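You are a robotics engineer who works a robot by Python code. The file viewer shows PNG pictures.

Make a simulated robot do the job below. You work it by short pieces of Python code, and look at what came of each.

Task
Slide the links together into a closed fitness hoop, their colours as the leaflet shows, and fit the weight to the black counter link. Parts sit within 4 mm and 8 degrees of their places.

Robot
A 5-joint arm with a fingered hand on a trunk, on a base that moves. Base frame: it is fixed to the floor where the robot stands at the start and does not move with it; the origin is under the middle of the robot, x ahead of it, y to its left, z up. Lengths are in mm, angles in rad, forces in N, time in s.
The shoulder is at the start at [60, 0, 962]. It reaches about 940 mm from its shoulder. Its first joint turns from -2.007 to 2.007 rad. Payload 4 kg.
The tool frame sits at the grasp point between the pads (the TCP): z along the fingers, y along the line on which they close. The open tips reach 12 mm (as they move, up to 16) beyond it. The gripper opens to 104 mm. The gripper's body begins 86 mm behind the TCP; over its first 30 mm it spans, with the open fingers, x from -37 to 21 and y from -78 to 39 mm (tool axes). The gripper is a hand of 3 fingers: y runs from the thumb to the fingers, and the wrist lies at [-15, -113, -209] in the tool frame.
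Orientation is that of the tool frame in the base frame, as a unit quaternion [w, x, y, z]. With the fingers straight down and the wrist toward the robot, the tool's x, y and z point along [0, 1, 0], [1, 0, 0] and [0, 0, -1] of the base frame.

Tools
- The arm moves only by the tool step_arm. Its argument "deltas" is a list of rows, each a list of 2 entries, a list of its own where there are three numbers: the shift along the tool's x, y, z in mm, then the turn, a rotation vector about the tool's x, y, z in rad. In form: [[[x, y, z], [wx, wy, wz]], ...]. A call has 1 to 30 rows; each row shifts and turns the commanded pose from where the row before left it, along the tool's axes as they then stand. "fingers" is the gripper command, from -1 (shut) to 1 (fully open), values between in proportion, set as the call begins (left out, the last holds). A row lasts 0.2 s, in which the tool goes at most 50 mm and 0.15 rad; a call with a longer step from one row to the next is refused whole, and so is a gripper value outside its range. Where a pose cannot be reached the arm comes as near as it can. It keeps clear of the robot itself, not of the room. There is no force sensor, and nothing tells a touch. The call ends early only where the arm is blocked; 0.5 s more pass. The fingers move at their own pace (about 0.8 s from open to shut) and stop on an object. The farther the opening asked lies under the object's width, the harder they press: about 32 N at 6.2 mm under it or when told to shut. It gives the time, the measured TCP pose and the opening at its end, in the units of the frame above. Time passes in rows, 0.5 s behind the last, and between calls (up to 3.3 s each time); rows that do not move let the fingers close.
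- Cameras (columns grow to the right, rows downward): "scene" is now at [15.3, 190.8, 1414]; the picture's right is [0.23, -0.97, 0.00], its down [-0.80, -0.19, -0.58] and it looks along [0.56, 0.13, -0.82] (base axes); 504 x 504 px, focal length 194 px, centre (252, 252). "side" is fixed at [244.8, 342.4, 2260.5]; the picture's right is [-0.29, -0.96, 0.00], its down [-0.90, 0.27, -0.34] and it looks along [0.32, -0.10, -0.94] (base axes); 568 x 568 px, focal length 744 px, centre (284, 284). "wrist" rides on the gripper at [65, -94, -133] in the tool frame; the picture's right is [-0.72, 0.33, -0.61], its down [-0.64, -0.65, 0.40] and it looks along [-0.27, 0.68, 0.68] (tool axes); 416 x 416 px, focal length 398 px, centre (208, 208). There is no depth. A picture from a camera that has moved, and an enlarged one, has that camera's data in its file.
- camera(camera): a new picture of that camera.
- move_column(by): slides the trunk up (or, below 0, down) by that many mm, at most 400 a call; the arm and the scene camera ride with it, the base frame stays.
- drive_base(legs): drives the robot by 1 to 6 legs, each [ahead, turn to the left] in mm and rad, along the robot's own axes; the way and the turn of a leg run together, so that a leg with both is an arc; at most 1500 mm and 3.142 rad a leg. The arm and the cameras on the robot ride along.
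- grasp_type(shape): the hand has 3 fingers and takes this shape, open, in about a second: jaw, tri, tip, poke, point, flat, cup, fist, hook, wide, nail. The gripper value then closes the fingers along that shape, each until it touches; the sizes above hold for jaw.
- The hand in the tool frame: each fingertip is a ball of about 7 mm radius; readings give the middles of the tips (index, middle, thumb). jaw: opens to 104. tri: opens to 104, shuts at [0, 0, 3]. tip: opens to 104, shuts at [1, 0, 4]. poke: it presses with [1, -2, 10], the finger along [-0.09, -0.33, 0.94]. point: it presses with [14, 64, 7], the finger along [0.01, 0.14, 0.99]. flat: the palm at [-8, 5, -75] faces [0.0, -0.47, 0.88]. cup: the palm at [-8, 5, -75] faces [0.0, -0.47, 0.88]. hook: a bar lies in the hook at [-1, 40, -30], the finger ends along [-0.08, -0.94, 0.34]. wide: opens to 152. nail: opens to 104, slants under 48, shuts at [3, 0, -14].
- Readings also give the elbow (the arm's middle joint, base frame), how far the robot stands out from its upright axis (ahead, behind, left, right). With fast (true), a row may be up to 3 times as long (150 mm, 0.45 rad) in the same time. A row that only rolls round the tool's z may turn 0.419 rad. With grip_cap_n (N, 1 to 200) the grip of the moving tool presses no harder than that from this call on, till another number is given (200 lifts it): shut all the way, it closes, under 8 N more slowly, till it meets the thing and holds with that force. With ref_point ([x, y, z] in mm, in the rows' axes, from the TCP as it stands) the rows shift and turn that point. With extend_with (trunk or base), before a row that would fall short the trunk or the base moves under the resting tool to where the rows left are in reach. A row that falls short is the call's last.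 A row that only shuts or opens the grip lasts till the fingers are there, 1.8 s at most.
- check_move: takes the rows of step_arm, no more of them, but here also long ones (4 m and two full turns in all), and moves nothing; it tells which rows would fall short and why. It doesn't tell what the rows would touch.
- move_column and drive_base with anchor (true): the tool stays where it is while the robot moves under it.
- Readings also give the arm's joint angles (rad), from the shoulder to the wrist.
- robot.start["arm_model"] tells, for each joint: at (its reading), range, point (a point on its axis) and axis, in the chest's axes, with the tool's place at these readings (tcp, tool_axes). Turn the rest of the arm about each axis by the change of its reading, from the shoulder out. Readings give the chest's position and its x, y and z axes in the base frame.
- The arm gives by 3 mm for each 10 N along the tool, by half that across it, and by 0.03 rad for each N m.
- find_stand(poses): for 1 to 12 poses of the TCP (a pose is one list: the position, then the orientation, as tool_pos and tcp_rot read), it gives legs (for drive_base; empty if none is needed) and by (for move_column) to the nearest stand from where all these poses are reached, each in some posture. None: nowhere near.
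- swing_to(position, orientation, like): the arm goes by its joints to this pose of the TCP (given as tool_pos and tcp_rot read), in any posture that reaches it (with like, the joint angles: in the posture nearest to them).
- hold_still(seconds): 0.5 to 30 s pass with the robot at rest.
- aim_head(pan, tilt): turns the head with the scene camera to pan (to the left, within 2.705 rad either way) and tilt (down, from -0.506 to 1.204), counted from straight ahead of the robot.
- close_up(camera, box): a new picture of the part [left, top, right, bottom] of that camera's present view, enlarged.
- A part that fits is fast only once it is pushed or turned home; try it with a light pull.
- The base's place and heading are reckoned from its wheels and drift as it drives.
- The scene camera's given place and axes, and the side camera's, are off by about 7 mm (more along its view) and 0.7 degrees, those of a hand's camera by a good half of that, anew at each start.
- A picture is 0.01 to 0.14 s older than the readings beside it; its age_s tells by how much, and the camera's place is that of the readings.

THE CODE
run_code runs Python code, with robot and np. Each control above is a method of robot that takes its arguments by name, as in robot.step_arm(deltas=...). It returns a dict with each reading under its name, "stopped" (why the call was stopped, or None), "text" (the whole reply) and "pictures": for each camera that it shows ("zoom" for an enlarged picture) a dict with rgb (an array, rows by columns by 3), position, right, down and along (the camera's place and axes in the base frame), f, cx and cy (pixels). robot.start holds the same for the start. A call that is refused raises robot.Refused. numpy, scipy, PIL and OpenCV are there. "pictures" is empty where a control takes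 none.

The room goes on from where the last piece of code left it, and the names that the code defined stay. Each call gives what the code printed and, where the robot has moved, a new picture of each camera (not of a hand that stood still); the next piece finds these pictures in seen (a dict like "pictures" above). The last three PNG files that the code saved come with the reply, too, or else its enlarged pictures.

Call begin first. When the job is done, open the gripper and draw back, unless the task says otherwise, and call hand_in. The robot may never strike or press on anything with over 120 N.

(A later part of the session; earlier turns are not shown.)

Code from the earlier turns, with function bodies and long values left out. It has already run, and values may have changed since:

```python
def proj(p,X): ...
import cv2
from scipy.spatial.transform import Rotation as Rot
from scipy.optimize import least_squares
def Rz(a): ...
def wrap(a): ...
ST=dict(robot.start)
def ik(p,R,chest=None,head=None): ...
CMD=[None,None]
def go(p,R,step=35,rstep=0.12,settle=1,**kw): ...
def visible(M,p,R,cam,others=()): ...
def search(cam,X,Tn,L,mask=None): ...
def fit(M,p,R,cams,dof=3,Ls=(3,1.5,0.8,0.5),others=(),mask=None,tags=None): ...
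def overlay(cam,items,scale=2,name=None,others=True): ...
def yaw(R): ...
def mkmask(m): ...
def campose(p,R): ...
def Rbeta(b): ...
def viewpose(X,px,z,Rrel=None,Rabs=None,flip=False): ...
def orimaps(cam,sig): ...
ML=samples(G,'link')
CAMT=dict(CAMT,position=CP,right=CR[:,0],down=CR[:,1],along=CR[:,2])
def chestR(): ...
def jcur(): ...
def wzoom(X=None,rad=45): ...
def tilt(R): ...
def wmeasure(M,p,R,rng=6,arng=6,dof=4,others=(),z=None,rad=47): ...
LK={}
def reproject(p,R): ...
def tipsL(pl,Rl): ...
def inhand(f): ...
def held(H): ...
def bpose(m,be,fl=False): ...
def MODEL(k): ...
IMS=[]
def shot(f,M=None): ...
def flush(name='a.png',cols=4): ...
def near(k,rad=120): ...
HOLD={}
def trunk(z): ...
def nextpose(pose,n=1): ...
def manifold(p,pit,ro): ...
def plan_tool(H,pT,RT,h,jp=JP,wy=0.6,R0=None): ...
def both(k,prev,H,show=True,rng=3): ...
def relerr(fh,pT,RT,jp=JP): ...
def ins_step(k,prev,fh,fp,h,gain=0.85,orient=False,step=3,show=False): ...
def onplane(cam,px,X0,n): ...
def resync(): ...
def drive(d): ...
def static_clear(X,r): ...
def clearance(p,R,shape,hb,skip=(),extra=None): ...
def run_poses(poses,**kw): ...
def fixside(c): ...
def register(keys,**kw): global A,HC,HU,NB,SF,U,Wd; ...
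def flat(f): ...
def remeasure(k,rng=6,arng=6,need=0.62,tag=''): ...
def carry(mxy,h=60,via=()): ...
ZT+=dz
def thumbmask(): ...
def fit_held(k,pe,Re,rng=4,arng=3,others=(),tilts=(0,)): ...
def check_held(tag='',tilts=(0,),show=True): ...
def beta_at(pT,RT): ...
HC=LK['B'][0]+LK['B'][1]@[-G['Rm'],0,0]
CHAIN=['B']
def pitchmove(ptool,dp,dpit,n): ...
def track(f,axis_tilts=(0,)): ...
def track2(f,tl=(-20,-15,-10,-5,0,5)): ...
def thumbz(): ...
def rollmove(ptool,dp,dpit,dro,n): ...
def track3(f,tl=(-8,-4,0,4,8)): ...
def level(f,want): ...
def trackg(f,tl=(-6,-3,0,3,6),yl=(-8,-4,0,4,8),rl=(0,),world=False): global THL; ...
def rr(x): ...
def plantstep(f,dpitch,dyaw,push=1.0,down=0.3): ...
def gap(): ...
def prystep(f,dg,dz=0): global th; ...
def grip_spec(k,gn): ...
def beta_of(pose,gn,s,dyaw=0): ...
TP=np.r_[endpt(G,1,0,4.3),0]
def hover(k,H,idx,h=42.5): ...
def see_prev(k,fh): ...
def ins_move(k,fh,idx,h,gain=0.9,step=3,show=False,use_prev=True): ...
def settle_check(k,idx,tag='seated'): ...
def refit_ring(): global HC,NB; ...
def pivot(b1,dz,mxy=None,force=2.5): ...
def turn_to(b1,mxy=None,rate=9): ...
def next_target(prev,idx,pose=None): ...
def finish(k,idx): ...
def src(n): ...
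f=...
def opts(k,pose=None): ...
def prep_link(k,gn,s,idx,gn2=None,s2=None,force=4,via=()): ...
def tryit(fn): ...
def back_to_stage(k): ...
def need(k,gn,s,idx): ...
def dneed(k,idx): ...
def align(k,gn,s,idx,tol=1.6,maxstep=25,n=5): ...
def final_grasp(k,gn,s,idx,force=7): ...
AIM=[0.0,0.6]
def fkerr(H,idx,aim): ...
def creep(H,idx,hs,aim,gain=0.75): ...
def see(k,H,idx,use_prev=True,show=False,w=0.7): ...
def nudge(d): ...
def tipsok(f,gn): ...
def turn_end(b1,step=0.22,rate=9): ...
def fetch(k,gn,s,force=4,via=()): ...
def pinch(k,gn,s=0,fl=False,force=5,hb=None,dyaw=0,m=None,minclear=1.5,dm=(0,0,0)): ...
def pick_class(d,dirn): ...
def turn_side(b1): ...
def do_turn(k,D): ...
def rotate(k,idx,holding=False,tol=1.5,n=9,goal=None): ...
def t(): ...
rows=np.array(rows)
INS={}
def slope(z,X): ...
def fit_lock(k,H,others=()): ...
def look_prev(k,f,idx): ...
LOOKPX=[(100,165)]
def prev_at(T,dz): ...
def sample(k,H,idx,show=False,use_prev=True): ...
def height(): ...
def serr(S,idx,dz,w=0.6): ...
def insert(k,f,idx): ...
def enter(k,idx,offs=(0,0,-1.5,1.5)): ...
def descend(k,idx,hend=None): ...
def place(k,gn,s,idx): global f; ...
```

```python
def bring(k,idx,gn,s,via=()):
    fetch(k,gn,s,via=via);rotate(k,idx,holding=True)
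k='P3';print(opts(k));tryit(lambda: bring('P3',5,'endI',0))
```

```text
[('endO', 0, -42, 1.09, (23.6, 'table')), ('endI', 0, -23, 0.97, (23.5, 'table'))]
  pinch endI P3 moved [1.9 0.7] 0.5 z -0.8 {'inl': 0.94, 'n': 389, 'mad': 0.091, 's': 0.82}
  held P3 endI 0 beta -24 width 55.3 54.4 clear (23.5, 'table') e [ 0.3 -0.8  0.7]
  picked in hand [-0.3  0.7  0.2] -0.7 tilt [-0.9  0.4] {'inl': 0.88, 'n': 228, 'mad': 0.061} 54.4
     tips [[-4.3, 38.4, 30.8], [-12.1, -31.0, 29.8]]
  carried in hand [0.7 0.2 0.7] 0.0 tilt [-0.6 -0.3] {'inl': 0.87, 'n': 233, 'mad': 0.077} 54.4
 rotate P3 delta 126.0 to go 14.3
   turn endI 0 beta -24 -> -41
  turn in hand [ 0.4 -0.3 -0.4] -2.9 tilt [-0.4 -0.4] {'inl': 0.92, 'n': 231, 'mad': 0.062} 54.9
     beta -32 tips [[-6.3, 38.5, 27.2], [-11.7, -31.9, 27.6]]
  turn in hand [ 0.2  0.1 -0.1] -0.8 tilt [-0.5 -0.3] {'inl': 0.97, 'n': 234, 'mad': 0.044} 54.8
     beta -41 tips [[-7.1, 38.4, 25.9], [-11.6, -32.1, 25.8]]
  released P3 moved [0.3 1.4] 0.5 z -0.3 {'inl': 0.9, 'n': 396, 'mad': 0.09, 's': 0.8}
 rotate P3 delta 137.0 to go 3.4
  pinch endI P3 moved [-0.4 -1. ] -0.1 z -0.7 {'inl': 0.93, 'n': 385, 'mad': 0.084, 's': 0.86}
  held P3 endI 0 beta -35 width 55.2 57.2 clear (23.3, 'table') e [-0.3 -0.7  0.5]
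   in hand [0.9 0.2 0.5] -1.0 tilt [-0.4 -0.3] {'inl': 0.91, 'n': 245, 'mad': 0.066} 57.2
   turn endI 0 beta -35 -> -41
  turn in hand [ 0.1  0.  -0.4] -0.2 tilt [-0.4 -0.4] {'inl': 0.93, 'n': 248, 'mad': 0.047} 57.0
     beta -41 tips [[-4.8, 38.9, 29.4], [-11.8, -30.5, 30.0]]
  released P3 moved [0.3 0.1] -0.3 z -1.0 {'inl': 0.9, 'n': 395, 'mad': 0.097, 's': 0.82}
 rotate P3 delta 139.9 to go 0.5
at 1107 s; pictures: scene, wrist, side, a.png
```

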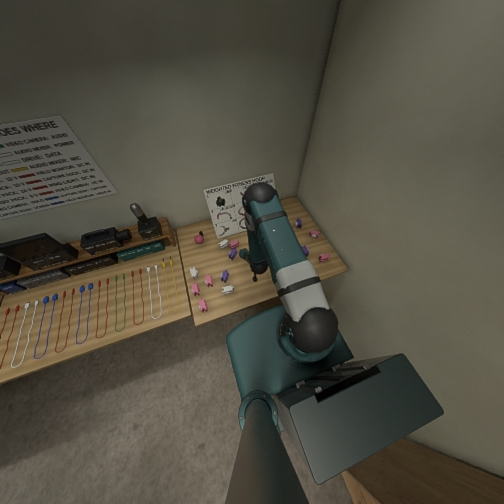

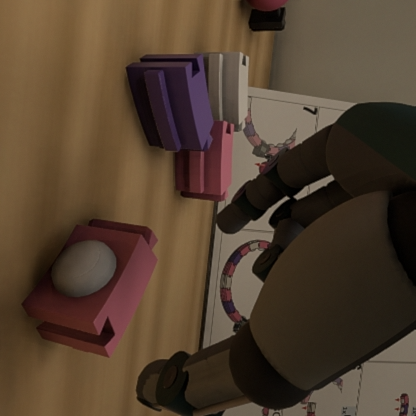

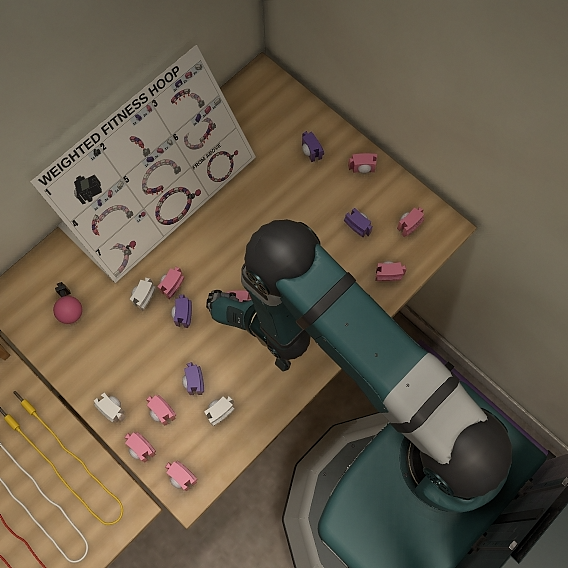

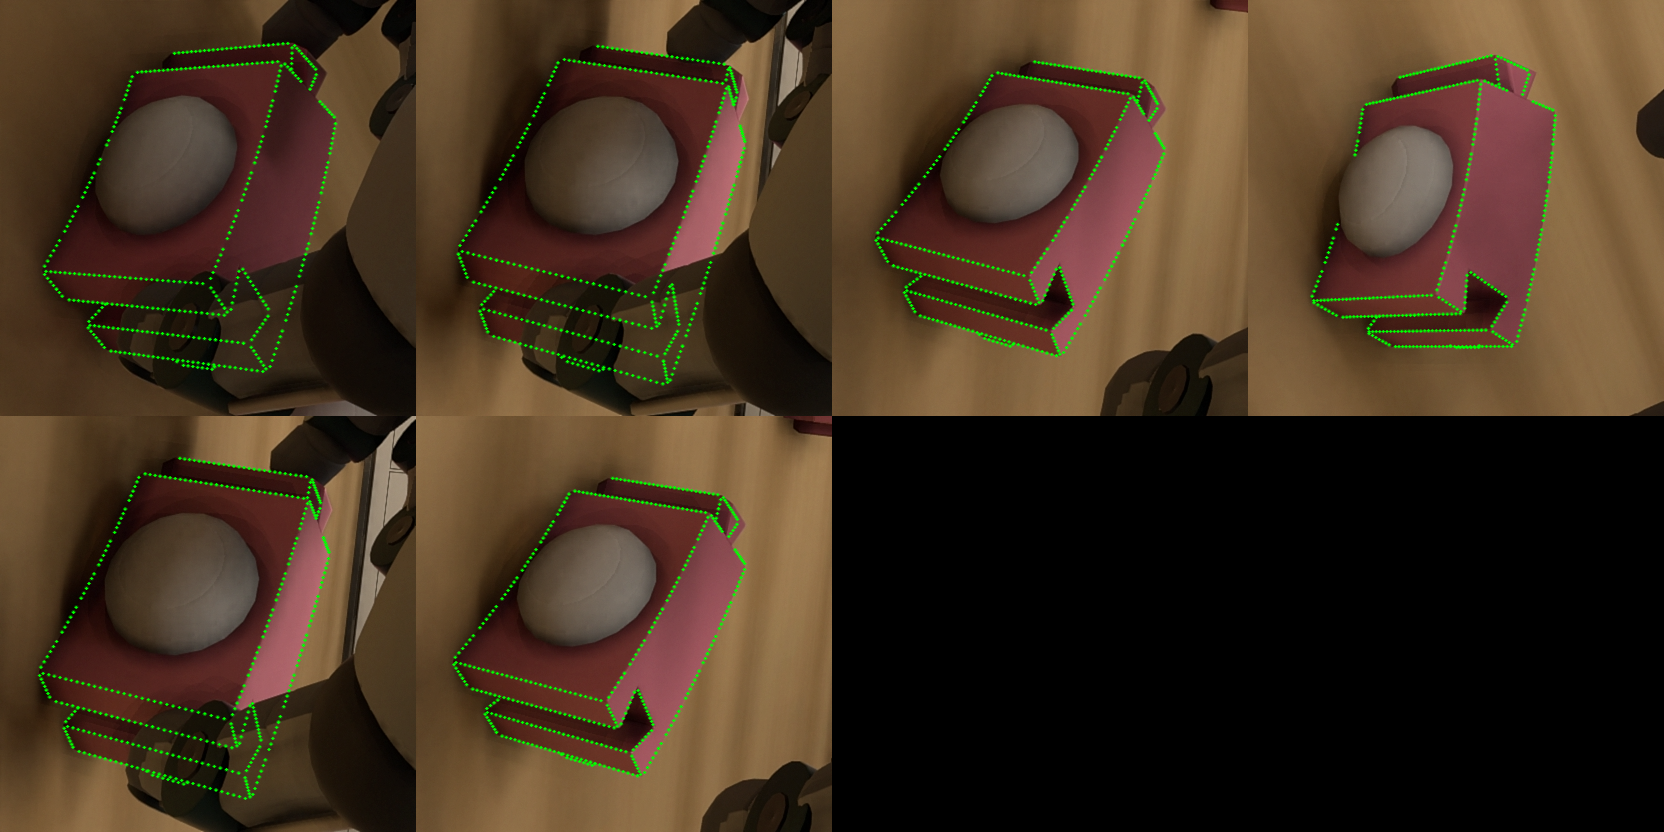

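```python
ZLOG=[-0.3,-0.7,-1.0]
_remeasure=remeasure
def remeasure(k,**kw):
    f=_remeasure(k,**kw)
    if f[2]['n']>250: ZLOG.append(f[0][2]-ZT)
    return f
def height():
    C=[S for S in INS['close'] if S['T'] is not None];z0=np.mean(ZLOG[-5:])*0.8;est=[(z0,0.8),(INS['z4'],1.3)];txt='prior %.1f look %.1f'%(z0,INS['z4'])
    if C:
        ds=C[-1]['s']-INS['s'];dT=INS['T']-np.mean([S['T'] for S in C],0);zt=(dT@ds)/(ds@ds);z4=np.median([S['z4'] for S in C])
        est+=[(zt,0.7/np.linalg.norm(ds)),(z4,1.3)];txt+=' tri %.1f close %.1f'%(zt,z4)
    est+=[(z,0.5) for z in INS['touch']];w=np.array([1/e[1]**2 for e in est]);return float(np.array([e[0] for e in est])@w/w.sum()),txt
def final_grasp(k,gn,s,idx,force=7):
    pinch(k,gn,s,force=force,dm=(0,0,1 if gn=='side' and beta_of(LK[k],gn,s)>0.4 else 0));f=check_held('final');print('   tips',tipsL(*f[:2])[[0,2]].round(1).tolist());return f
def approach(k,f,idx):
    H=look_prev(k,f,idx);pT,RT=next_target(CHAIN[-1],idx);p,R,oe=plan_tool(H,pT,RT,54,wy=0.35);go(p,R,step=25,settle=0)
    b=jcur()[0]-CMD[0];p,R,oe=plan_tool(H,pT,RT,46,wy=0.35);go(p-b,reproject(p-b,R),step=6,settle=0);INS['H']=H
    print('  planned',oe.round(1),'clear at the end',clearance(p-[0,0,43 if HOLD['gn']=='side' else 30],R,'tip',HOLD['hb']))
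def t():
    global f
    f=final_grasp('P3','side',1,5);approach('P3',f,5);enter('P3',5)
k='P3';tryit(t)
```

```text
pinch side P3 moved [-0.3  0.6] 0.0 z -1.0 {'inl': 0.96, 'n': 368, 'mad': 0.06, 's': 0.87}
  held P3 side 1 beta 33 width 39.3 38.2 clear (13.1, 'table') e [-1.   1.5 -0.5]
  final in hand [ 0.9 -0.5  0.8] -0.4 tilt [-0.2  0.2] {'inl': 0.94, 'n': 190, 'mad': 0.05} 38.2
   tips [[23.7, 2.5, 21.3], [-30.1, 1.0, 22.1]]
  prev [-0.8  0.2  0. ] 0.2 z4 [-0.6 -0.9 -0.7] slope [-0.9  -1.06] {'inl': 0.93, 'n': 262, 'mad': 0.041, 's': 0.88} held [-0.9  1.3] 0.95 [174.4 174.7 174.8 174.7]
  planned [0.1 0.1 1. ] clear at the end (-0.0, 'W1')
  hover [[0.7, 0.7, 45.8], [0.5, 0.6, 43.3], [-0.5, -0.2, 41.4]] [-0.6 -0.1 -0.4] dz -0.6 prior -0.6 look -0.7 hidden
   at 36.5 err [-0.9 -0.9 37.4] turned [-3.2 -0.2 -0.6]
  touched; up again
FAILED RuntimeError('caught and leaning [-3.1 -0.7 -0.2]')
  File "code100", line 21, in t
    f=final_grasp('P3','side',1,5);approach('P3',f,5);enter('P3',5)
                                                      ~~~~~^^^^^^^^
  File "code97", line 66, in enter
    if abs(er[:2]).max()>3: raise RuntimeError('caught and leaning %s'%er.round(1))
                            ^^^^^^^^^^^^^^^^^^^^^^^^^^^^^^^^^^^^^^^^^^^^^^^^^^^^^^^
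at 1130 s; pictures: scene, wrist, side, a.png
```

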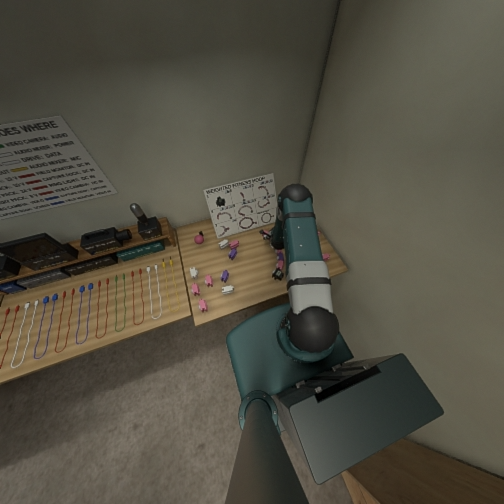

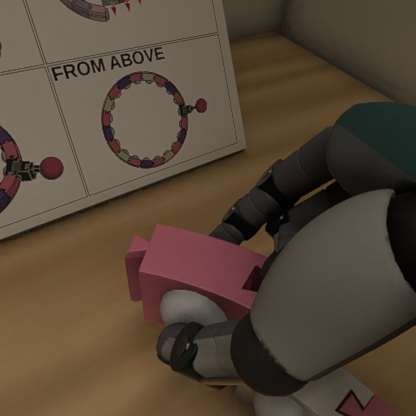

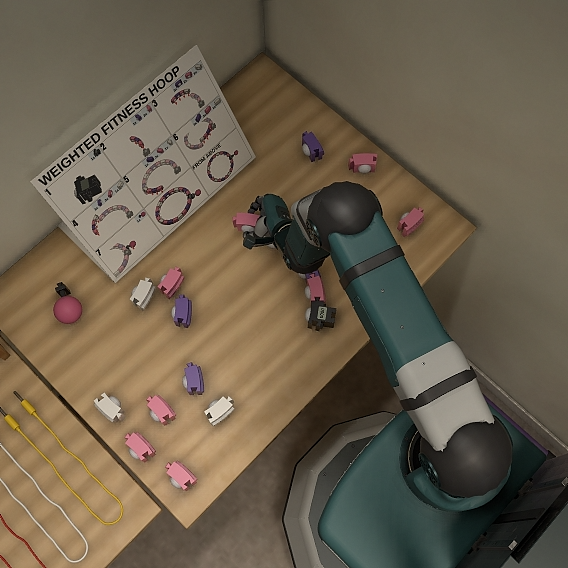

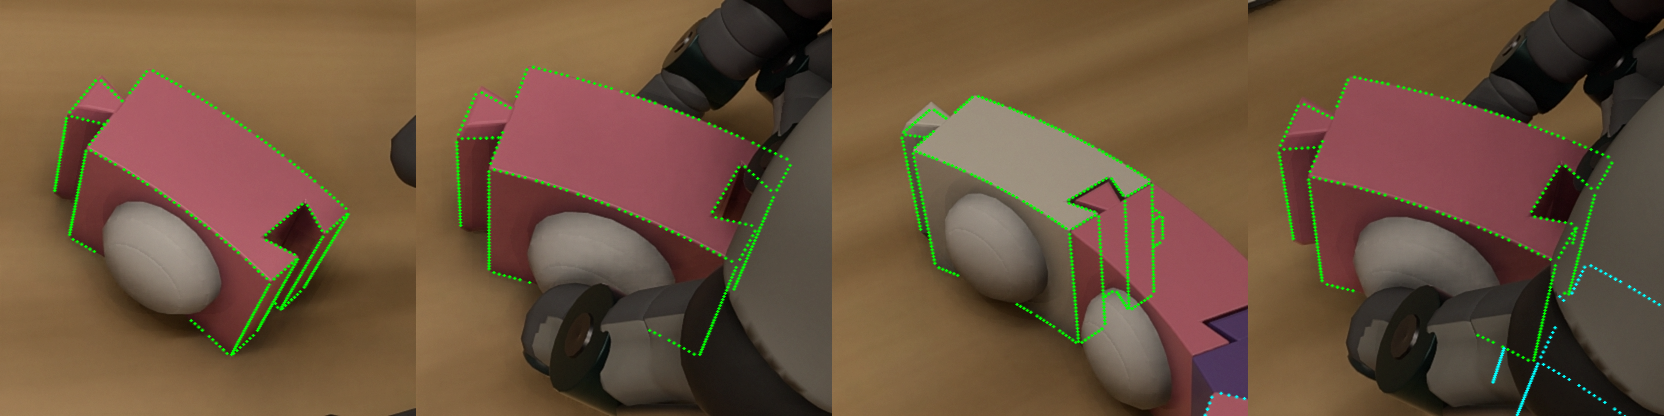

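```python
from PIL import Image
def finemask():
    q=proj(CAMT,np.array(ST['fingertips'],float));m=np.zeros((416,416),np.uint8)
    cv2.fillPoly(m,[np.array([(416,98),(375,100),(340,112),(300,145),(262,175),(215,212),(215,240),(250,250),(250,297),(245,318),(225,338),(222,385),(244,388),(264,398),(292,400),(313,386),(347,374),(382,358),(416,337)])],1)
    cv2.line(m,tuple(int(x) for x in q[2]),(250,352),1,56);cv2.line(m,tuple(int(x) for x in q[2]+[14,2]),tuple(int(x) for x in q[2]+[50,6]),1,66)
    return m>0
def shiftfit(parts,z,others=(),rng=2.4,Ls=(1.0,0.6,0.4)):
    """common xy shift of several placed parts that best fits picture z"""
    P=[];T=[]
    for i,(M,p,R) in enumerate(parts):
        v=visible(M,p,R,z,list(others)+parts[:i]+parts[i+1:]);P.append(M['P'][v]@R.T+p);T.append(M['T'][v]@R.T)
    P=np.vstack(P);T=np.vstack(T);h=z['rgb'].shape[0];q=proj(z,P);ok=(q.min(1)>3)&(q.max(1)<h-3)&~z['mask'](z,q);P=P[ok];T=T[ok]
    if len(P)<25: return None
    sc=z['f']/((P.mean(0)-z['position'])@z['along']);O=orimaps(z,max(1.0,0.4*sc));q=proj(z,P);t=proj(z,P+0.1*T)-q;b=np.round((np.arctan2(t[:,1],t[:,0])+np.pi/2)/(np.pi/12)).astype(int)%12
    g=np.arange(-rng,rng+0.01,0.4);D=np.array([[a,c,0] for a in g for c in g]);Q=np.clip(proj(z,(P[None]+D[:,None]).reshape(-1,3)),0,h-1).astype(int)
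    s=O[np.tile(b,len(D)),Q[:,1],Q[:,0]].reshape(len(D),-1).mean(1)*np.exp(-0.5*(D**2).sum(1)/25);d=D[s.argmax()].copy()
    for L in Ls:
        q,n,w,ok,ins=search(z,P+d,T,max(2,L*sc),z['mask'])
        if ok.sum()<15: return None
        res=lambda x:((proj(z,P[ok]+d+[x[0],x[1],0])-q[ok])*n[ok]).sum(1)/sc
        r=least_squares(lambda x:np.r_[res(x)*np.sqrt(w[ok]),0.05*x],[0,0],loss='cauchy',f_scale=max(0.12,L/5));e=res(r.x);d[:2]+=r.x
    N=n[ok][abs(e)<0.3];cond=np.linalg.eigvalsh(N.T@N)[0] if len(N) else 0
    return d,dict(inl=round(float((abs(e)<0.3).sum()/ins.sum()),2),n=int(ins.sum()),cond=round(float(cond),1)),P.mean(0)
def chain_view(k,fh,keys):
    parts=[(MODEL(j),*LK[j]) for j in keys];oth=[(MODEL(k),*fh[:2])];c=campose(*jcur());m=finemask();X=[]
    for i,(M,p,R) in enumerate(parts):
        v=visible(M,p,R,c,oth+parts[:i]+parts[i+1:]);Y=M['P'][v]@R.T+p;q=proj(c,Y);ok=(q.min(1)>2)&(q.max(1)<414)&((Y-c['position'])@c['along']>50);Y=Y[ok];q=q[ok].astype(int);X.append(Y[~m[q[:,1],q[:,0]]])
    X=np.vstack(X)
    if len(X)<25: return None
    q=proj(c,X);mid=(q.min(0)+q.max(0))/2;half=float(np.clip((q.max(0)-q.min(0)).max()/2+10,45,150));mid=np.clip(mid,half,416-half)
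    z=robot.close_up(camera='wrist',box=[float(mid[0]-half),float(mid[1]-half),float(mid[0]+half),float(mid[1]+half)])['pictures']['zoom']
    z.update({n:c[n] for n in('position','right','down','along')});z['name']='wrist';z['mask']=mkmask(m)
    r=shiftfit(parts,z,oth)
    return None if r is None else r+(z,)
k='P3';fh=fit_lock(k,INS['H']);r=chain_view(k,fh,CHAIN[-1:]);print(LK['W1'][1].T@r[0],r[1])
r2=chain_view(k,fh,CHAIN[-2:]);print(LK['W1'][1].T@r2[0],r2[1])
IMS.clear();IMS.append(overlay(r[3],[(ML,LK['W1'][0]+r[0],LK['W1'][1])],1));IMS.append(overlay(r2[3],[(ML,LK[j][0]+r2[0],LK[j][1]) for j in CHAIN[-2:]],1));IMS.append(r2[3]['rgb'])
im=robot.camera(camera='wrist')['pictures']['wrist']['rgb'].copy();im[finemask()]//=2;IMS.append(im);flush()
print(relerr(fh,*next_target('W1',5)),slope(r[3],r[2])@LK['W1'][1][:2,:2])
```

```text
[ 0.958 -0.882  0.   ] {'inl': 0.86, 'n': 64, 'cond': 23.4}
[ 0.941 -0.872  0.   ] {'inl': 0.9, 'n': 68, 'cond': 25.3}
(array([-0.04 ,  0.715, 44.962]), array([-3.088, -0.703,  0.22 ])) [-0.508  0.093]
at 1130 s; pictures: a.png
```

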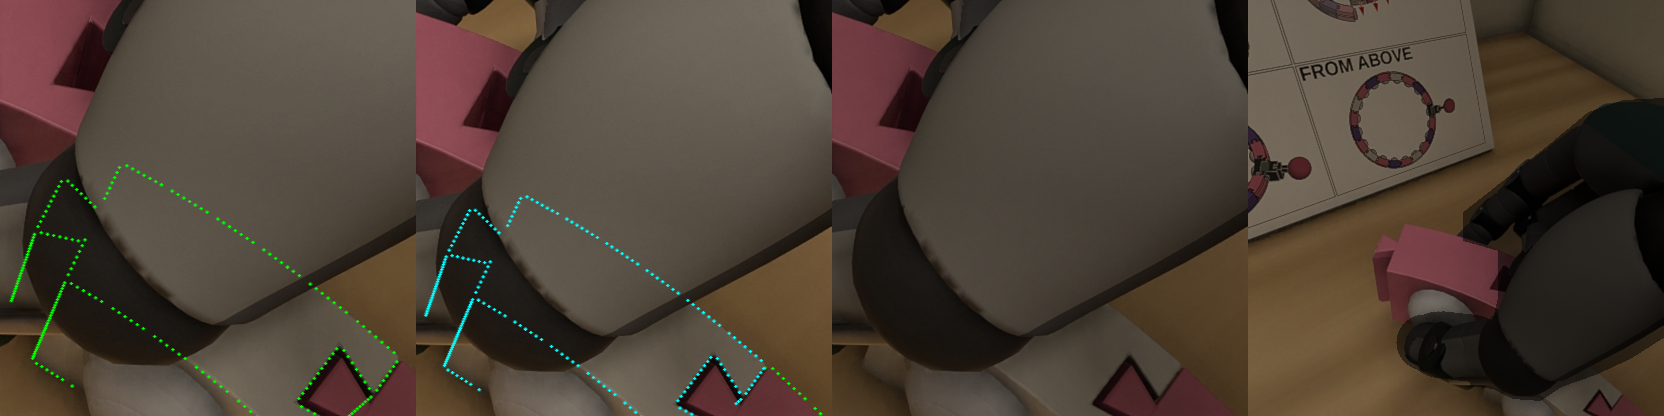

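```python
def sample(k,H,idx,show=False,use_prev=True):
    prev=CHAIN[-1];fh=fit_lock(k,H,[(MODEL(prev),*LK[prev])]);S=dict(cmd=CMD[0].copy(),fh=fh[:2],H=inhand(fh),T=None,tool=fh[3]['tool'],z4=None)
    fp=see_prev(k,fh) if use_prev and HOLD['s']==0 else None;im=None
    if fp is not None:
        X=fp[0]+fp[1]@(TP+[0,0,38]);S['s']=slope(fp[3],X);S['T']=X[:2]-S['s']*(fp[0][2]-ZT)
        f4=fit(MODEL(prev),fp[0],fp[1],[fp[3]],dof=4,Ls=(0.6,0.45),mask=fp[3]['mask'],others=[(MODEL(k),*fh[:2])]+[(MODEL(j),*LK[j]) for j in CHAIN[-2:-1]]);S['z4']=f4[0][2]-ZT
        if show: im=overlay(fp[3],[(MODEL(k),*fh[:2]),(MODEL(prev),*fp[:2])],1)
    elif use_prev:
        r=chain_view(k,fh,CHAIN[-1:])
        if r is not None and r[1]['inl']>0.7 and r[1]['cond']>5:
            pp,Rp=LK[prev];S['s']=slope(r[3],r[2]);S['T']=(pp+Rp@TP+r[0])[:2]-S['s']*(pp[2]-ZT);S['q']=r[1]
            if show: im=overlay(r[3],[(MODEL(k),*fh[:2]),(MODEL(prev),pp+r[0],Rp)],1)
    if show: IMS.append(im if im is not None else overlay(fh[3],[(MODEL(k),*fh[:2]),(MODEL(prev),*LK[prev])],1))
    return S
def height():
    C=[S for S in INS['close'] if S['T'] is not None];z0=np.mean(ZLOG[-5:])*0.8;est=[(z0,0.8),(INS['z4'],1.3)];txt='prior %.1f look %.1f'%(z0,INS['z4'])
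    if C:
        ds=C[-1]['s']-INS['s'];dT=INS['T']-np.mean([S['T'] for S in C],0);zt=(dT@ds)/(ds@ds);est+=[(zt,0.8/np.linalg.norm(ds))];txt+=' tri %.1f dT %s'%(zt,(-dT@INS['R'][:2,:2]).round(1))
        if C[-1]['z4'] is not None: z4=np.median([S['z4'] for S in C if S['z4'] is not None]);est+=[(z4,1.3)];txt+=' close %.1f'%z4
    est+=[(z,0.8) for z in INS['touch']];w=np.array([1/e[1]**2 for e in est]);return float(np.array([e[0] for e in est])@w/w.sum()),txt
def serr(S,idx,dz):
    T=INS['T']+INS['s']*dz
    if S['T'] is not None: w=0.6 if np.linalg.norm(S['s'])>1 else 0.8;T=T*(1-w)+w*(S['T']+S['s']*dz)
    pT,RT=next_target(CHAIN[-1],idx,prev_at(T,dz));return relerr(S['fh'],pT,RT)+(RT,)
def relevel(k,idx,h=47):
    H=INS['H'];pT,RT=next_target(CHAIN[-1],idx);b=jcur()[0]-CMD[0];p,R,oe=plan_tool(H,pT,RT,h,wy=0.6);go(p-b,reproject(p-b,R),step=6,settle=0);print('  planned',oe.round(1))
def t():
    INS['touch']=[];INS['close']=[];relevel('P3',5);enter('P3',5,offs=(0,))
tryit(t)
```

```text
planned [-0.5 -0.4 -1.9]
  hover [[0.3, 2.1, 44.4], [-0.1, 0.6, 43.5], [-0.2, 0.6, 41.9]] [-0.5 -0.5 -2.4] dz -0.3 prior -0.6 look -0.7 tri 0.1 dT [ 0.9 -0.4] seen
   at 36.5 err [-0.7  0.  36.8] turned [-0.1  0.   0.1]
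   at 34.3 err [-0.  -0.1 34.5] turned [-0.3  0.   0.5]
at 1134 s; pictures: scene, wrist, side, a.png
```

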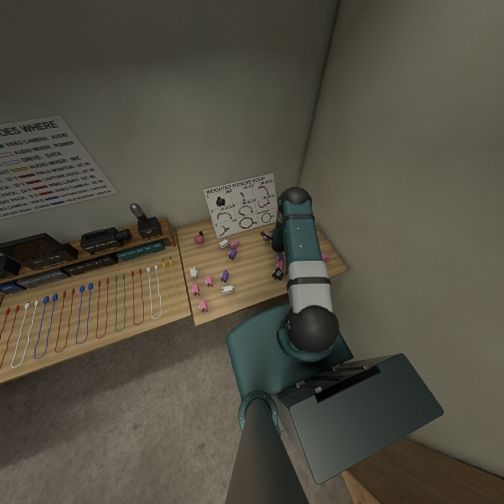

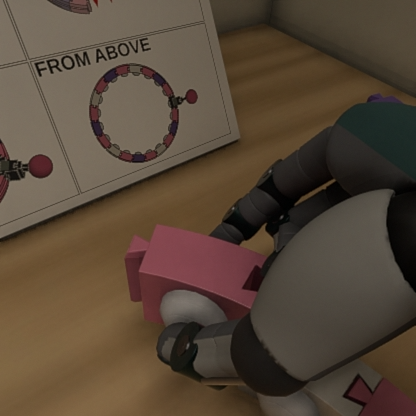

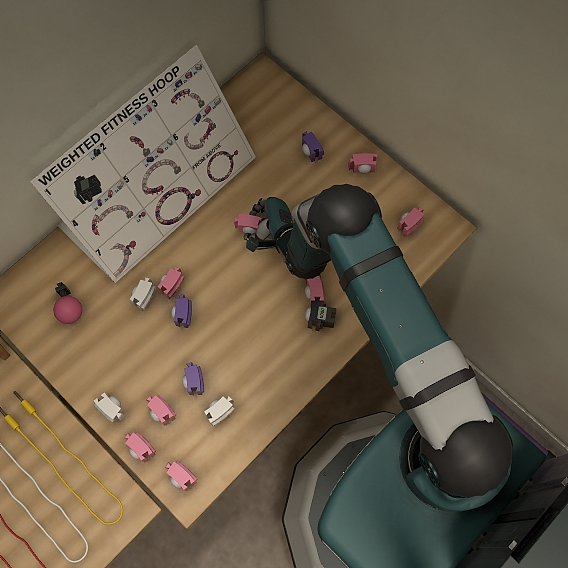

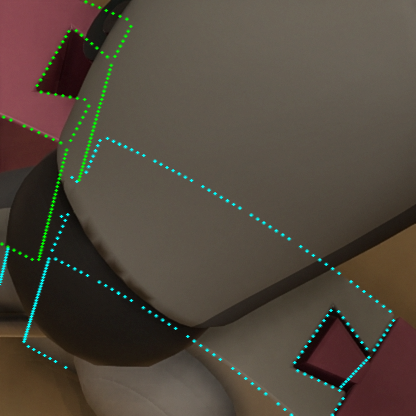

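```python
def t():
    descend('P3',5,hend=5);finish('P3',5)
tryit(t)
```

```text
at 30 err [ 1.  -0.3 30.6] [-1.6  0.3 -2.4]
   at 24 err [ 0.  -0.1 24.9] [-1.5  0.1 -2.2]
   at 16 err [-0.4 -0.6 16.4] [-1.5  0.2 -1.9]
   at 5 err [-0.  -0.4  5.7] [-0.5  0.2 -1.9]
  seated P3 joint [ 0.   0.2 -0.3] [-0.2 -0.  -0.5] ring [-1.4 -0.2 -1.6] -0.7 {'inl': 0.95, 'n': 260, 'mad': 0.048} 0.96
  ring [378.6 246.7] -54.91 worst 1.3
at 1144 s; pictures: scene, wrist, side, a.png
```

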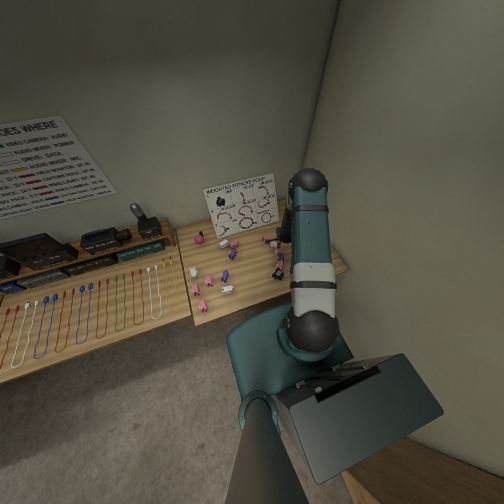

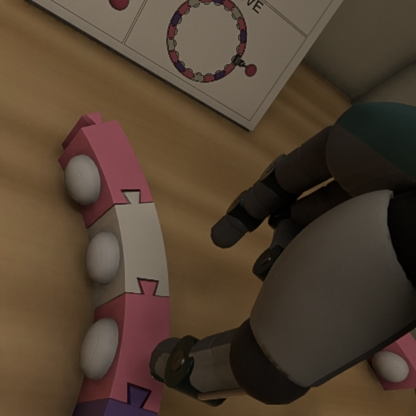

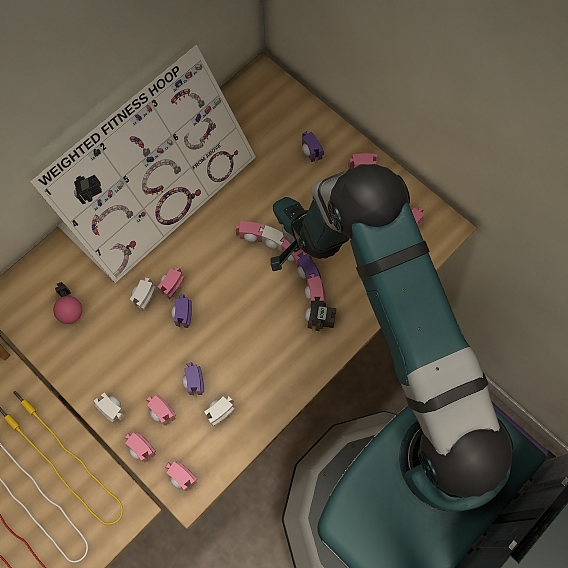

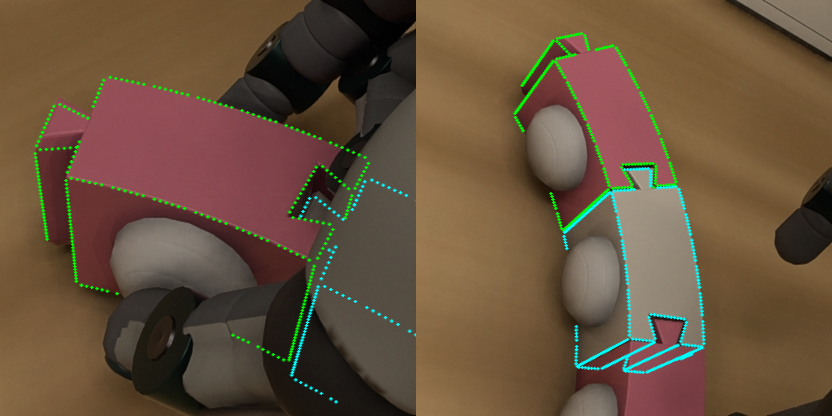

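```python
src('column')
def t():
    trunk(1190);print(opts('V4'),ik(*bpose(HC+[0,0,30],-0.6)).round(2));fetch('V4','endI',0);rotate('V4',6,holding=True,n=0)
k='V4';tryit(t)
```

```text
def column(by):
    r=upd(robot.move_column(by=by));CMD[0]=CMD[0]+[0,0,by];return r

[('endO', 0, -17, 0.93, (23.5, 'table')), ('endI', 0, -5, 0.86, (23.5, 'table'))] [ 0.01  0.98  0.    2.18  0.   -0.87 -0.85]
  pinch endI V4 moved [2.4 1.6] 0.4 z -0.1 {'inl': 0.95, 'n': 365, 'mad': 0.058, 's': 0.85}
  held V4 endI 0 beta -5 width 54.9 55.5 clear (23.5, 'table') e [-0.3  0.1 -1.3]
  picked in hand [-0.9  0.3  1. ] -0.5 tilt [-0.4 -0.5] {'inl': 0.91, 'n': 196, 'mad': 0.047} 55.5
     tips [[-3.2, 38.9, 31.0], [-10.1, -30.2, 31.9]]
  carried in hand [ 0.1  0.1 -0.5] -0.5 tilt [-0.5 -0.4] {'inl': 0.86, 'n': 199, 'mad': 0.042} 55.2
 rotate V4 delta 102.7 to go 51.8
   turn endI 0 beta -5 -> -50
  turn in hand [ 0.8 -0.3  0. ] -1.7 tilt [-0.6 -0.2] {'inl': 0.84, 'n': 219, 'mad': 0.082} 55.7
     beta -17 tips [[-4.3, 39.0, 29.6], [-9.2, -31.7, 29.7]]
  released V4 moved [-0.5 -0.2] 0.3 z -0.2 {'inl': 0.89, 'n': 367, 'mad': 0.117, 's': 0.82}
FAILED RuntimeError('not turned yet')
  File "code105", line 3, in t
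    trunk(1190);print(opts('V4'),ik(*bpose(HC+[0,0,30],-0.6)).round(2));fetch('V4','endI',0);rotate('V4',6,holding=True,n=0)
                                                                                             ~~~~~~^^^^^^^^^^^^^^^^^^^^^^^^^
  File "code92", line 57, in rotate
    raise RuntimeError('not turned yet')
at 1168 s; pictures: scene, wrist, side, a.png
```

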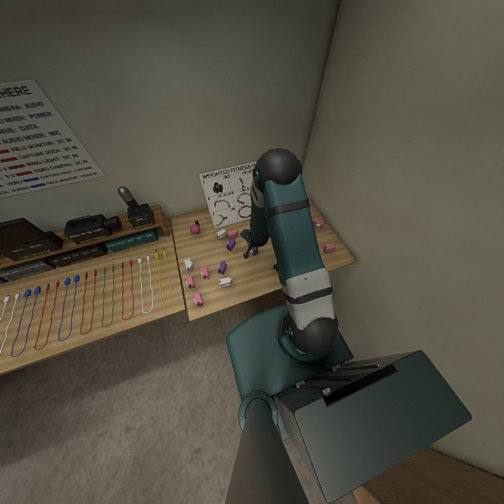

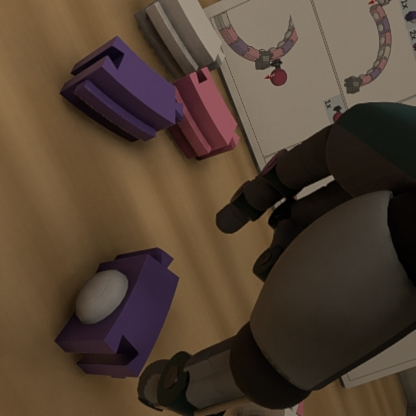

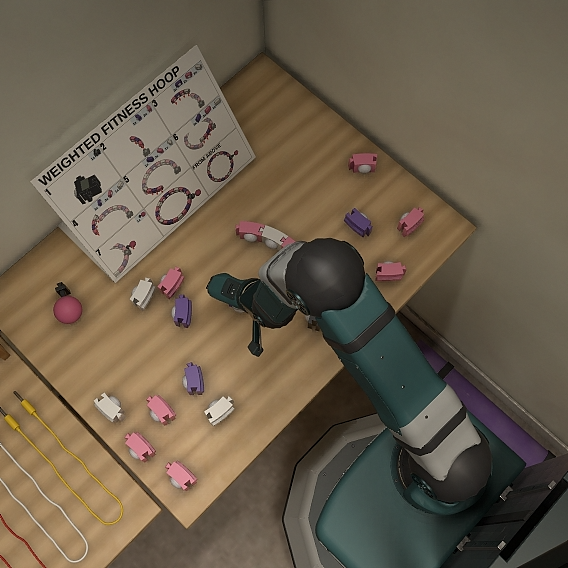

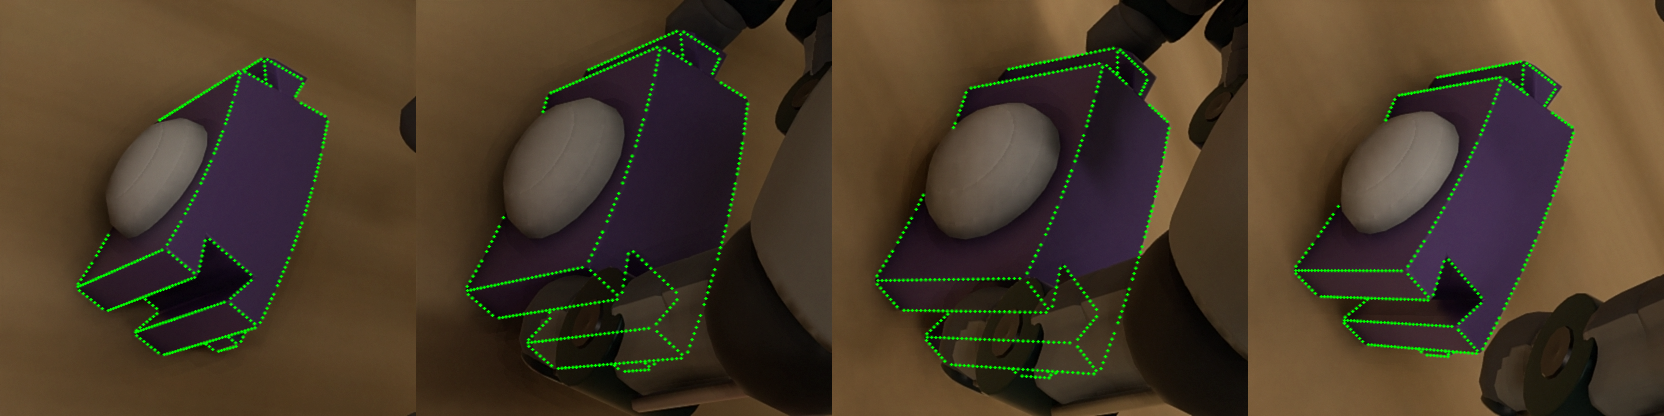

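```python
def tipsok(f,gn):
    tp=tipsL(*f[:2])[[0,2]];so=tp[np.argmin(tp[:,1])];ta=tp[np.argmax(tp[:,1])]
    lo,hi=(2.8,9) if gn=='endO' else (-15,-9)
    return lo<so[0]<hi and -7.5<ta[0]<1.5 and tp[:,2].min()>17
def t():
    trunk(1290);rotate('V4',6,n=4)
tryit(t)
```

```text
rotate V4 delta 116.2 to go 38.2
  pinch endI V4 moved [ 0.2 -0.4] -0.0 z 0.3 {'inl': 0.91, 'n': 387, 'mad': 0.1, 's': 0.79}
  held V4 endI 0 beta -15 width 56.2 58.7 clear (23.3, 'table') e [ 0.2  1.2 -0.8]
   in hand [0.8 0.5 0.7] -1.1 tilt [-1.1  0.4] {'inl': 0.86, 'n': 200, 'mad': 0.064} 58.7
   turn endI 0 beta -15 -> -49
  turn in hand [0.7 0.2 0.3] -1.2 tilt [-0.6 -0.3] {'inl': 0.89, 'n': 239, 'mad': 0.054} 58.1
     beta -26 tips [[-6.7, 39.0, 29.1], [-10.4, -31.4, 29.2]]
  turn in hand [0.9 0.2 0.3] -2.0 tilt [-0.4 -0.3] {'inl': 0.93, 'n': 237, 'mad': 0.052} 57.8
     beta -38 tips [[-9.1, 38.5, 25.5], [-10.5, -31.9, 26.5]]
  released V4 moved [-0.2 -0.9] 0.3 z 0.5 {'inl': 0.88, 'n': 396, 'mad': 0.098, 's': 0.84}
 rotate V4 delta 135.4 to go 19.0
  pinch endI V4 moved [0.1 0.8] -0.0 z 0.7 {'inl': 0.94, 'n': 384, 'mad': 0.104, 's': 0.83}
  held V4 endI 0 beta -33 width 57.4 61.0 clear (24.1, 'table') e [-0.8  1.  -1.8]
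   in hand [0.4 0.7 0.5] -1.3 tilt [-0.4 -0.2] {'inl': 0.88, 'n': 258, 'mad': 0.04} 61.0
   turn endI 0 beta -33 -> -49
  turn in hand [ 0.9 -0.2 -0.3] -1.6 tilt [-0.4 -0.2] {'inl': 0.91, 'n': 250, 'mad': 0.056} 58.9
     beta -41 tips [[-5.0, 39.0, 28.5], [-10.6, -32.3, 28.7]]
  turn in hand [ 0.3 -0.   0.4] -0.9 tilt [-0.5 -0.4] {'inl': 0.91, 'n': 246, 'mad': 0.055} 57.7
     beta -49 tips [[-7.0, 39.4, 27.0], [-10.3, -32.4, 27.0]]
  released V4 moved [-0.6 -0.2] -0.6 z 0.1 {'inl': 0.93, 'n': 394, 'mad': 0.089, 's': 0.77}
 rotate V4 delta 141.5 to go 12.9
  pinch side V4 moved [-0.5 -0.1] -0.1 z 0.6 {'inl': 0.97, 'n': 368, 'mad': 0.053, 's': 0.91}
  held V4 side 1 beta 31 width 40.3 39.6 clear (13.2, 'table') e [-1.1  0.5 -0.8]
   in hand [ 1.3 -1.4 -0. ] -1.1 tilt [-0.4  0.9] {'inl': 0.92, 'n': 196, 'mad': 0.026} 39.6
   turn side 1 beta 31 -> 17
  turn in hand [ 0.2 -0.1  1. ] -1.2 tilt [-0.1  0.1] {'inl': 0.85, 'n': 182, 'mad': 0.041} 39.4
     beta 17 tips [[23.6, 1.1, 20.2], [-31.1, -1.0, 20.5]]
  released V4 moved [ 0.1 -0.5] 0.1 z 1.2 {'inl': 0.93, 'n': 182, 'mad': 0.036, 's': 0.66}
 rotate V4 delta 153.6 to go 0.8
at 1212 s; pictures: scene, wrist, side, a.png
```

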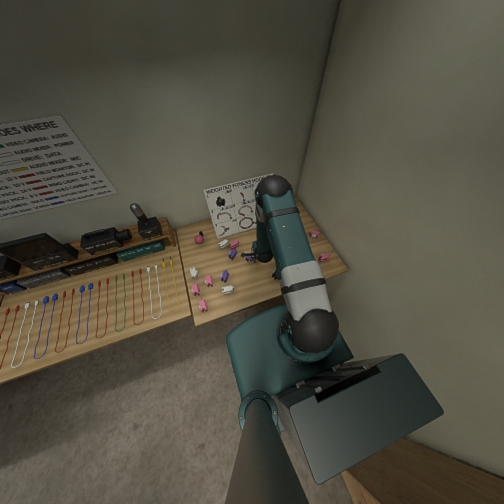

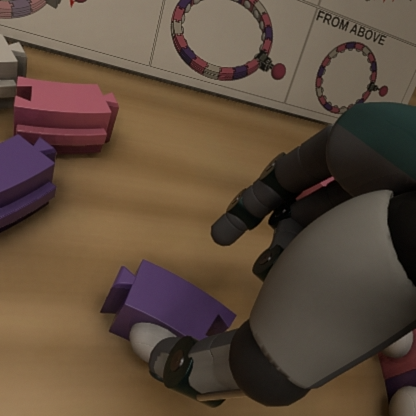

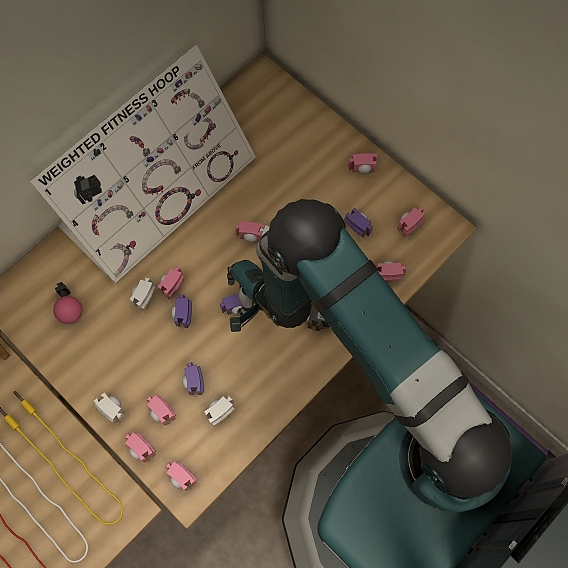

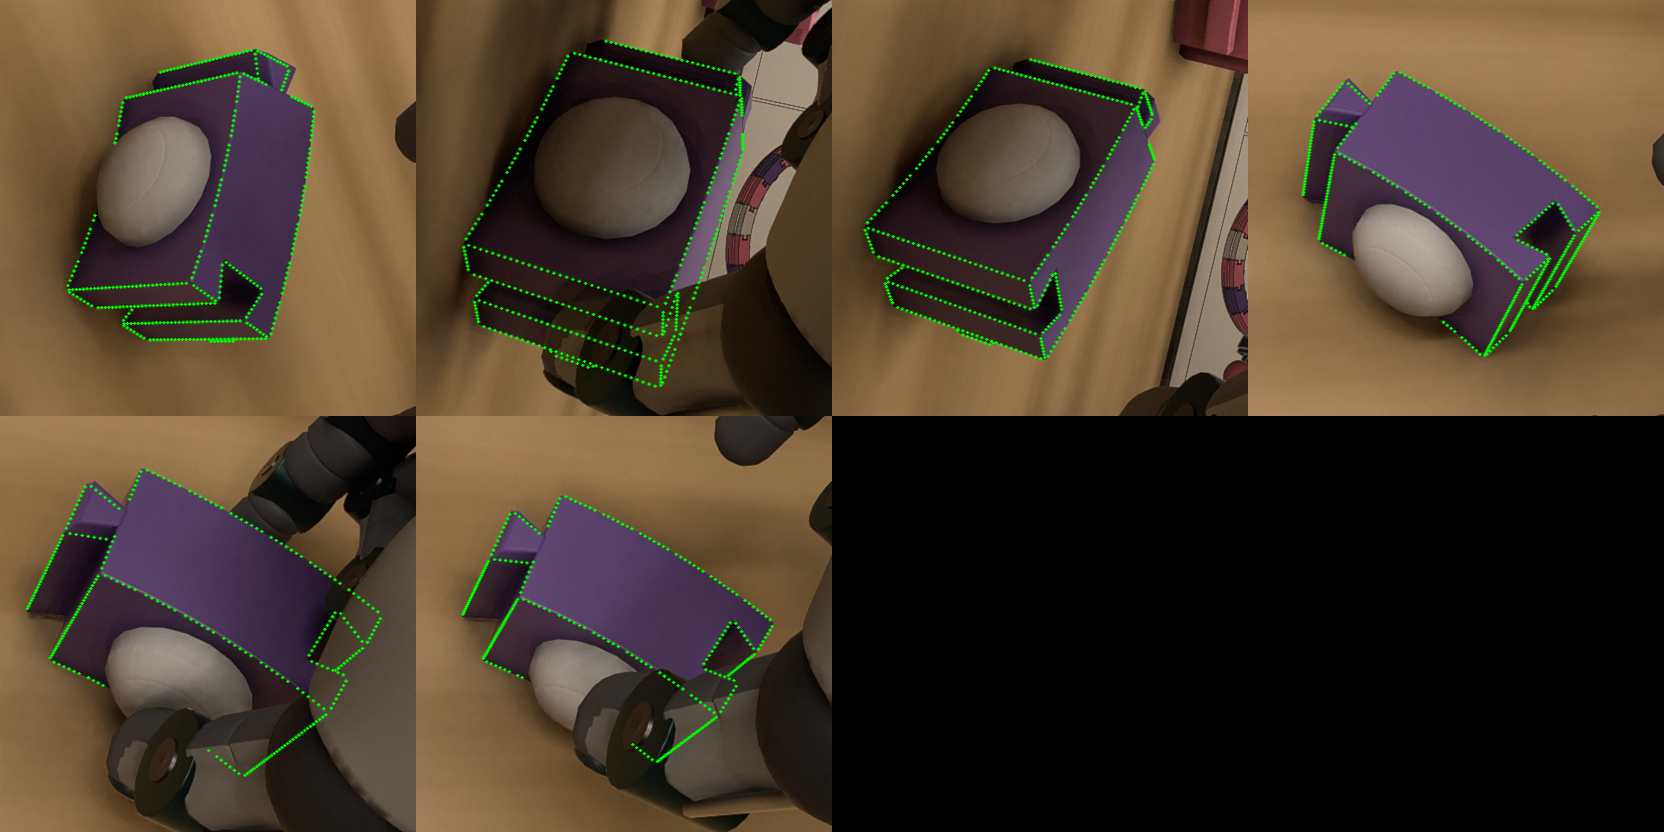

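```python
_grip_spec=grip_spec
def grip_spec(k,gn):
    if gn=='endI': return np.array([-7.2,4.6,31.5]),np.pi/2-np.radians(7.6),42,(51,62)
    if gn=='endO': return np.array([1.5,3.5,31.5]),np.pi/2+np.radians(8.3),42.5,(53.5,63)
    return _grip_spec(k,gn)
def enter(k,idx,offs=(0,0,-1.3,1.3)):
    H=INS['H']
    for attempt,ox in enumerate(offs):
        INS['free']=True;SS=[]
        for h in (44,43,42,41.3):
            S=sample(k,H,idx);H=S['H'];SS.append(S);INS['close'].append(S);dz,txt=height();EE=[serr(S_,idx,dz) for S_ in SS[-3:]];e,er,RT=EE[-1]
            aim=np.array([AIM[0]+ox,AIM[1]+0.1*abs(er[2])]);C=np.mean([S_['cmd']-RT@E[0] for S_,E in zip(SS[-3:],EE)],0);nudge(C+RT@[aim[0],aim[1],h]-CMD[0])
        print('  hover',[E[0].round(1).tolist() for E in EE],er.round(1),'dz %.1f'%dz,txt,S.get('q','seen') if S['T'] is not None else 'hidden')
        er0=np.mean([E[1] for E in EE],0);INS.update(free=False,H=H,er0=er0,dz=dz);hc=41.3;ok=True
        for h in (37,34.3):
            nudge([0,0,h-hc]);hc=h;S=sample(k,H,idx,show=h<35);e,er,RT=serr(S,idx,dz);d=er-er0;print('   at',h,'err',e.round(1),'turned',d.round(1))
            if e[2]>h+1.7 and (abs(d[0])>0.9 or e[2]>h+2.6) or abs(d[0])>2.5: ok=False;break
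            if abs(d[1])>1 and HOLD['gn']!='side': nudge(RT@[-np.clip(np.radians(d[1])*HOLD['z'],-1.5,1.5),0,0])
        if ok: INS.update(hc=hc,RT=RT);return
        if h>35: sample(k,H,idx,show=True)
        if e[2]>37.5: INS['touch'].append(dz+e[2]-38.1)
        print('  touched; up again');nudge([0,0,46.5-hc]);INS['free']=True;S=sample(k,S['H'],idx);H=S['H'];INS['H']=H;er=serr(S,idx,dz)[1];INS['close']=[]
        if abs(er[:2]).max()>5 or abs(er[2])>3.5: raise RuntimeError('caught and leaning %s'%er.round(1))
        if abs(er[:2]).max()>1.5: relevel(k,idx)
    raise RuntimeError('caught')
def place(k,gn,s,idx,force=None,hend=None):
    global f
    assert abs(dneed(k,idx))<2.2
    f=final_grasp(k,gn,s,idx,force=force or (10 if gn=='side' else 7));approach(k,f,idx);enter(k,idx);descend(k,idx,hend or (4 if gn=='side' else None));finish(k,idx)
k='V4';tryit(lambda: place('V4','side',1,6))
```

```text
pinch side V4 moved [-0.6 -0.3] -0.0 z 0.6 {'inl': 0.97, 'n': 291, 'mad': 0.054, 's': 0.89}
  held V4 side 1 beta 18 width 36.1 36.2 clear (14.2, 'table') e [-0.9  1.4 -2.1]
  final in hand [ 1.  -0.2  0.5] 0.3 tilt [-0.  -0.7] {'inl': 0.89, 'n': 184, 'mad': 0.037} 36.2
   tips [[22.3, 0.0, 18.9], [-28.2, 0.1, 21.3]]
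  prev [ 1.3 -0.6  0. ] -0.0 z4 [ 0.2 -0.1  0.4] slope [-0.86 -0.69] {'inl': 0.92, 'n': 238, 'mad': 0.044, 's': 0.92} held [-1.  -0.7] 0.88 [174.1 174.3 174.3 174.3]
  planned [-0.2 -0.1 -1.3] clear at the end (4.9, 'P3')
  hover [[-0.1, 1.0, 44.7], [-0.0, 1.2, 43.3], [-0.3, 1.5, 41.9]] [-0.1  1.5 -2.9] dz 0.6 prior 0.4 look 0.2 tri 0.9 dT [ 1.1 -1.4] {'inl': 0.84, 'n': 68, 'cond': 24.2}
   at 37 err [ 0.6  1.9 38.1] turned [0.2 0.  1.5]
   at 34.3 err [-0.   0.5 33.7] turned [-0.5  0.2  1.7]
   at 30 err [ 0.1  0.6 30.6] [-1.   0.5 -0.2]
   at 24 err [-0.   0.1 25. ] [-0.6  1.6 -1.7]
   at 16 err [-0.  -1.4 16.4] [-2.2  1.8 -2.2]
   at 8 err [ 1.2 -0.9  8.2] [-0.7  1.4 -1.5]
   at 4 err [ 0.9 -1.1  5. ] [-0.8  1.3 -1.3]
  seated V4 joint [ 0.3  0.1 -0.3] [-0.2 -0.2  0.1] ring [ 0.9 -1.1  0.2] -0.7 {'inl': 0.96, 'n': 274, 'mad': 0.056} 0.94
  ring [378.9 247.2] -55.12 worst 1.4
at 1239 s; pictures: scene, wrist, side, a.png
```

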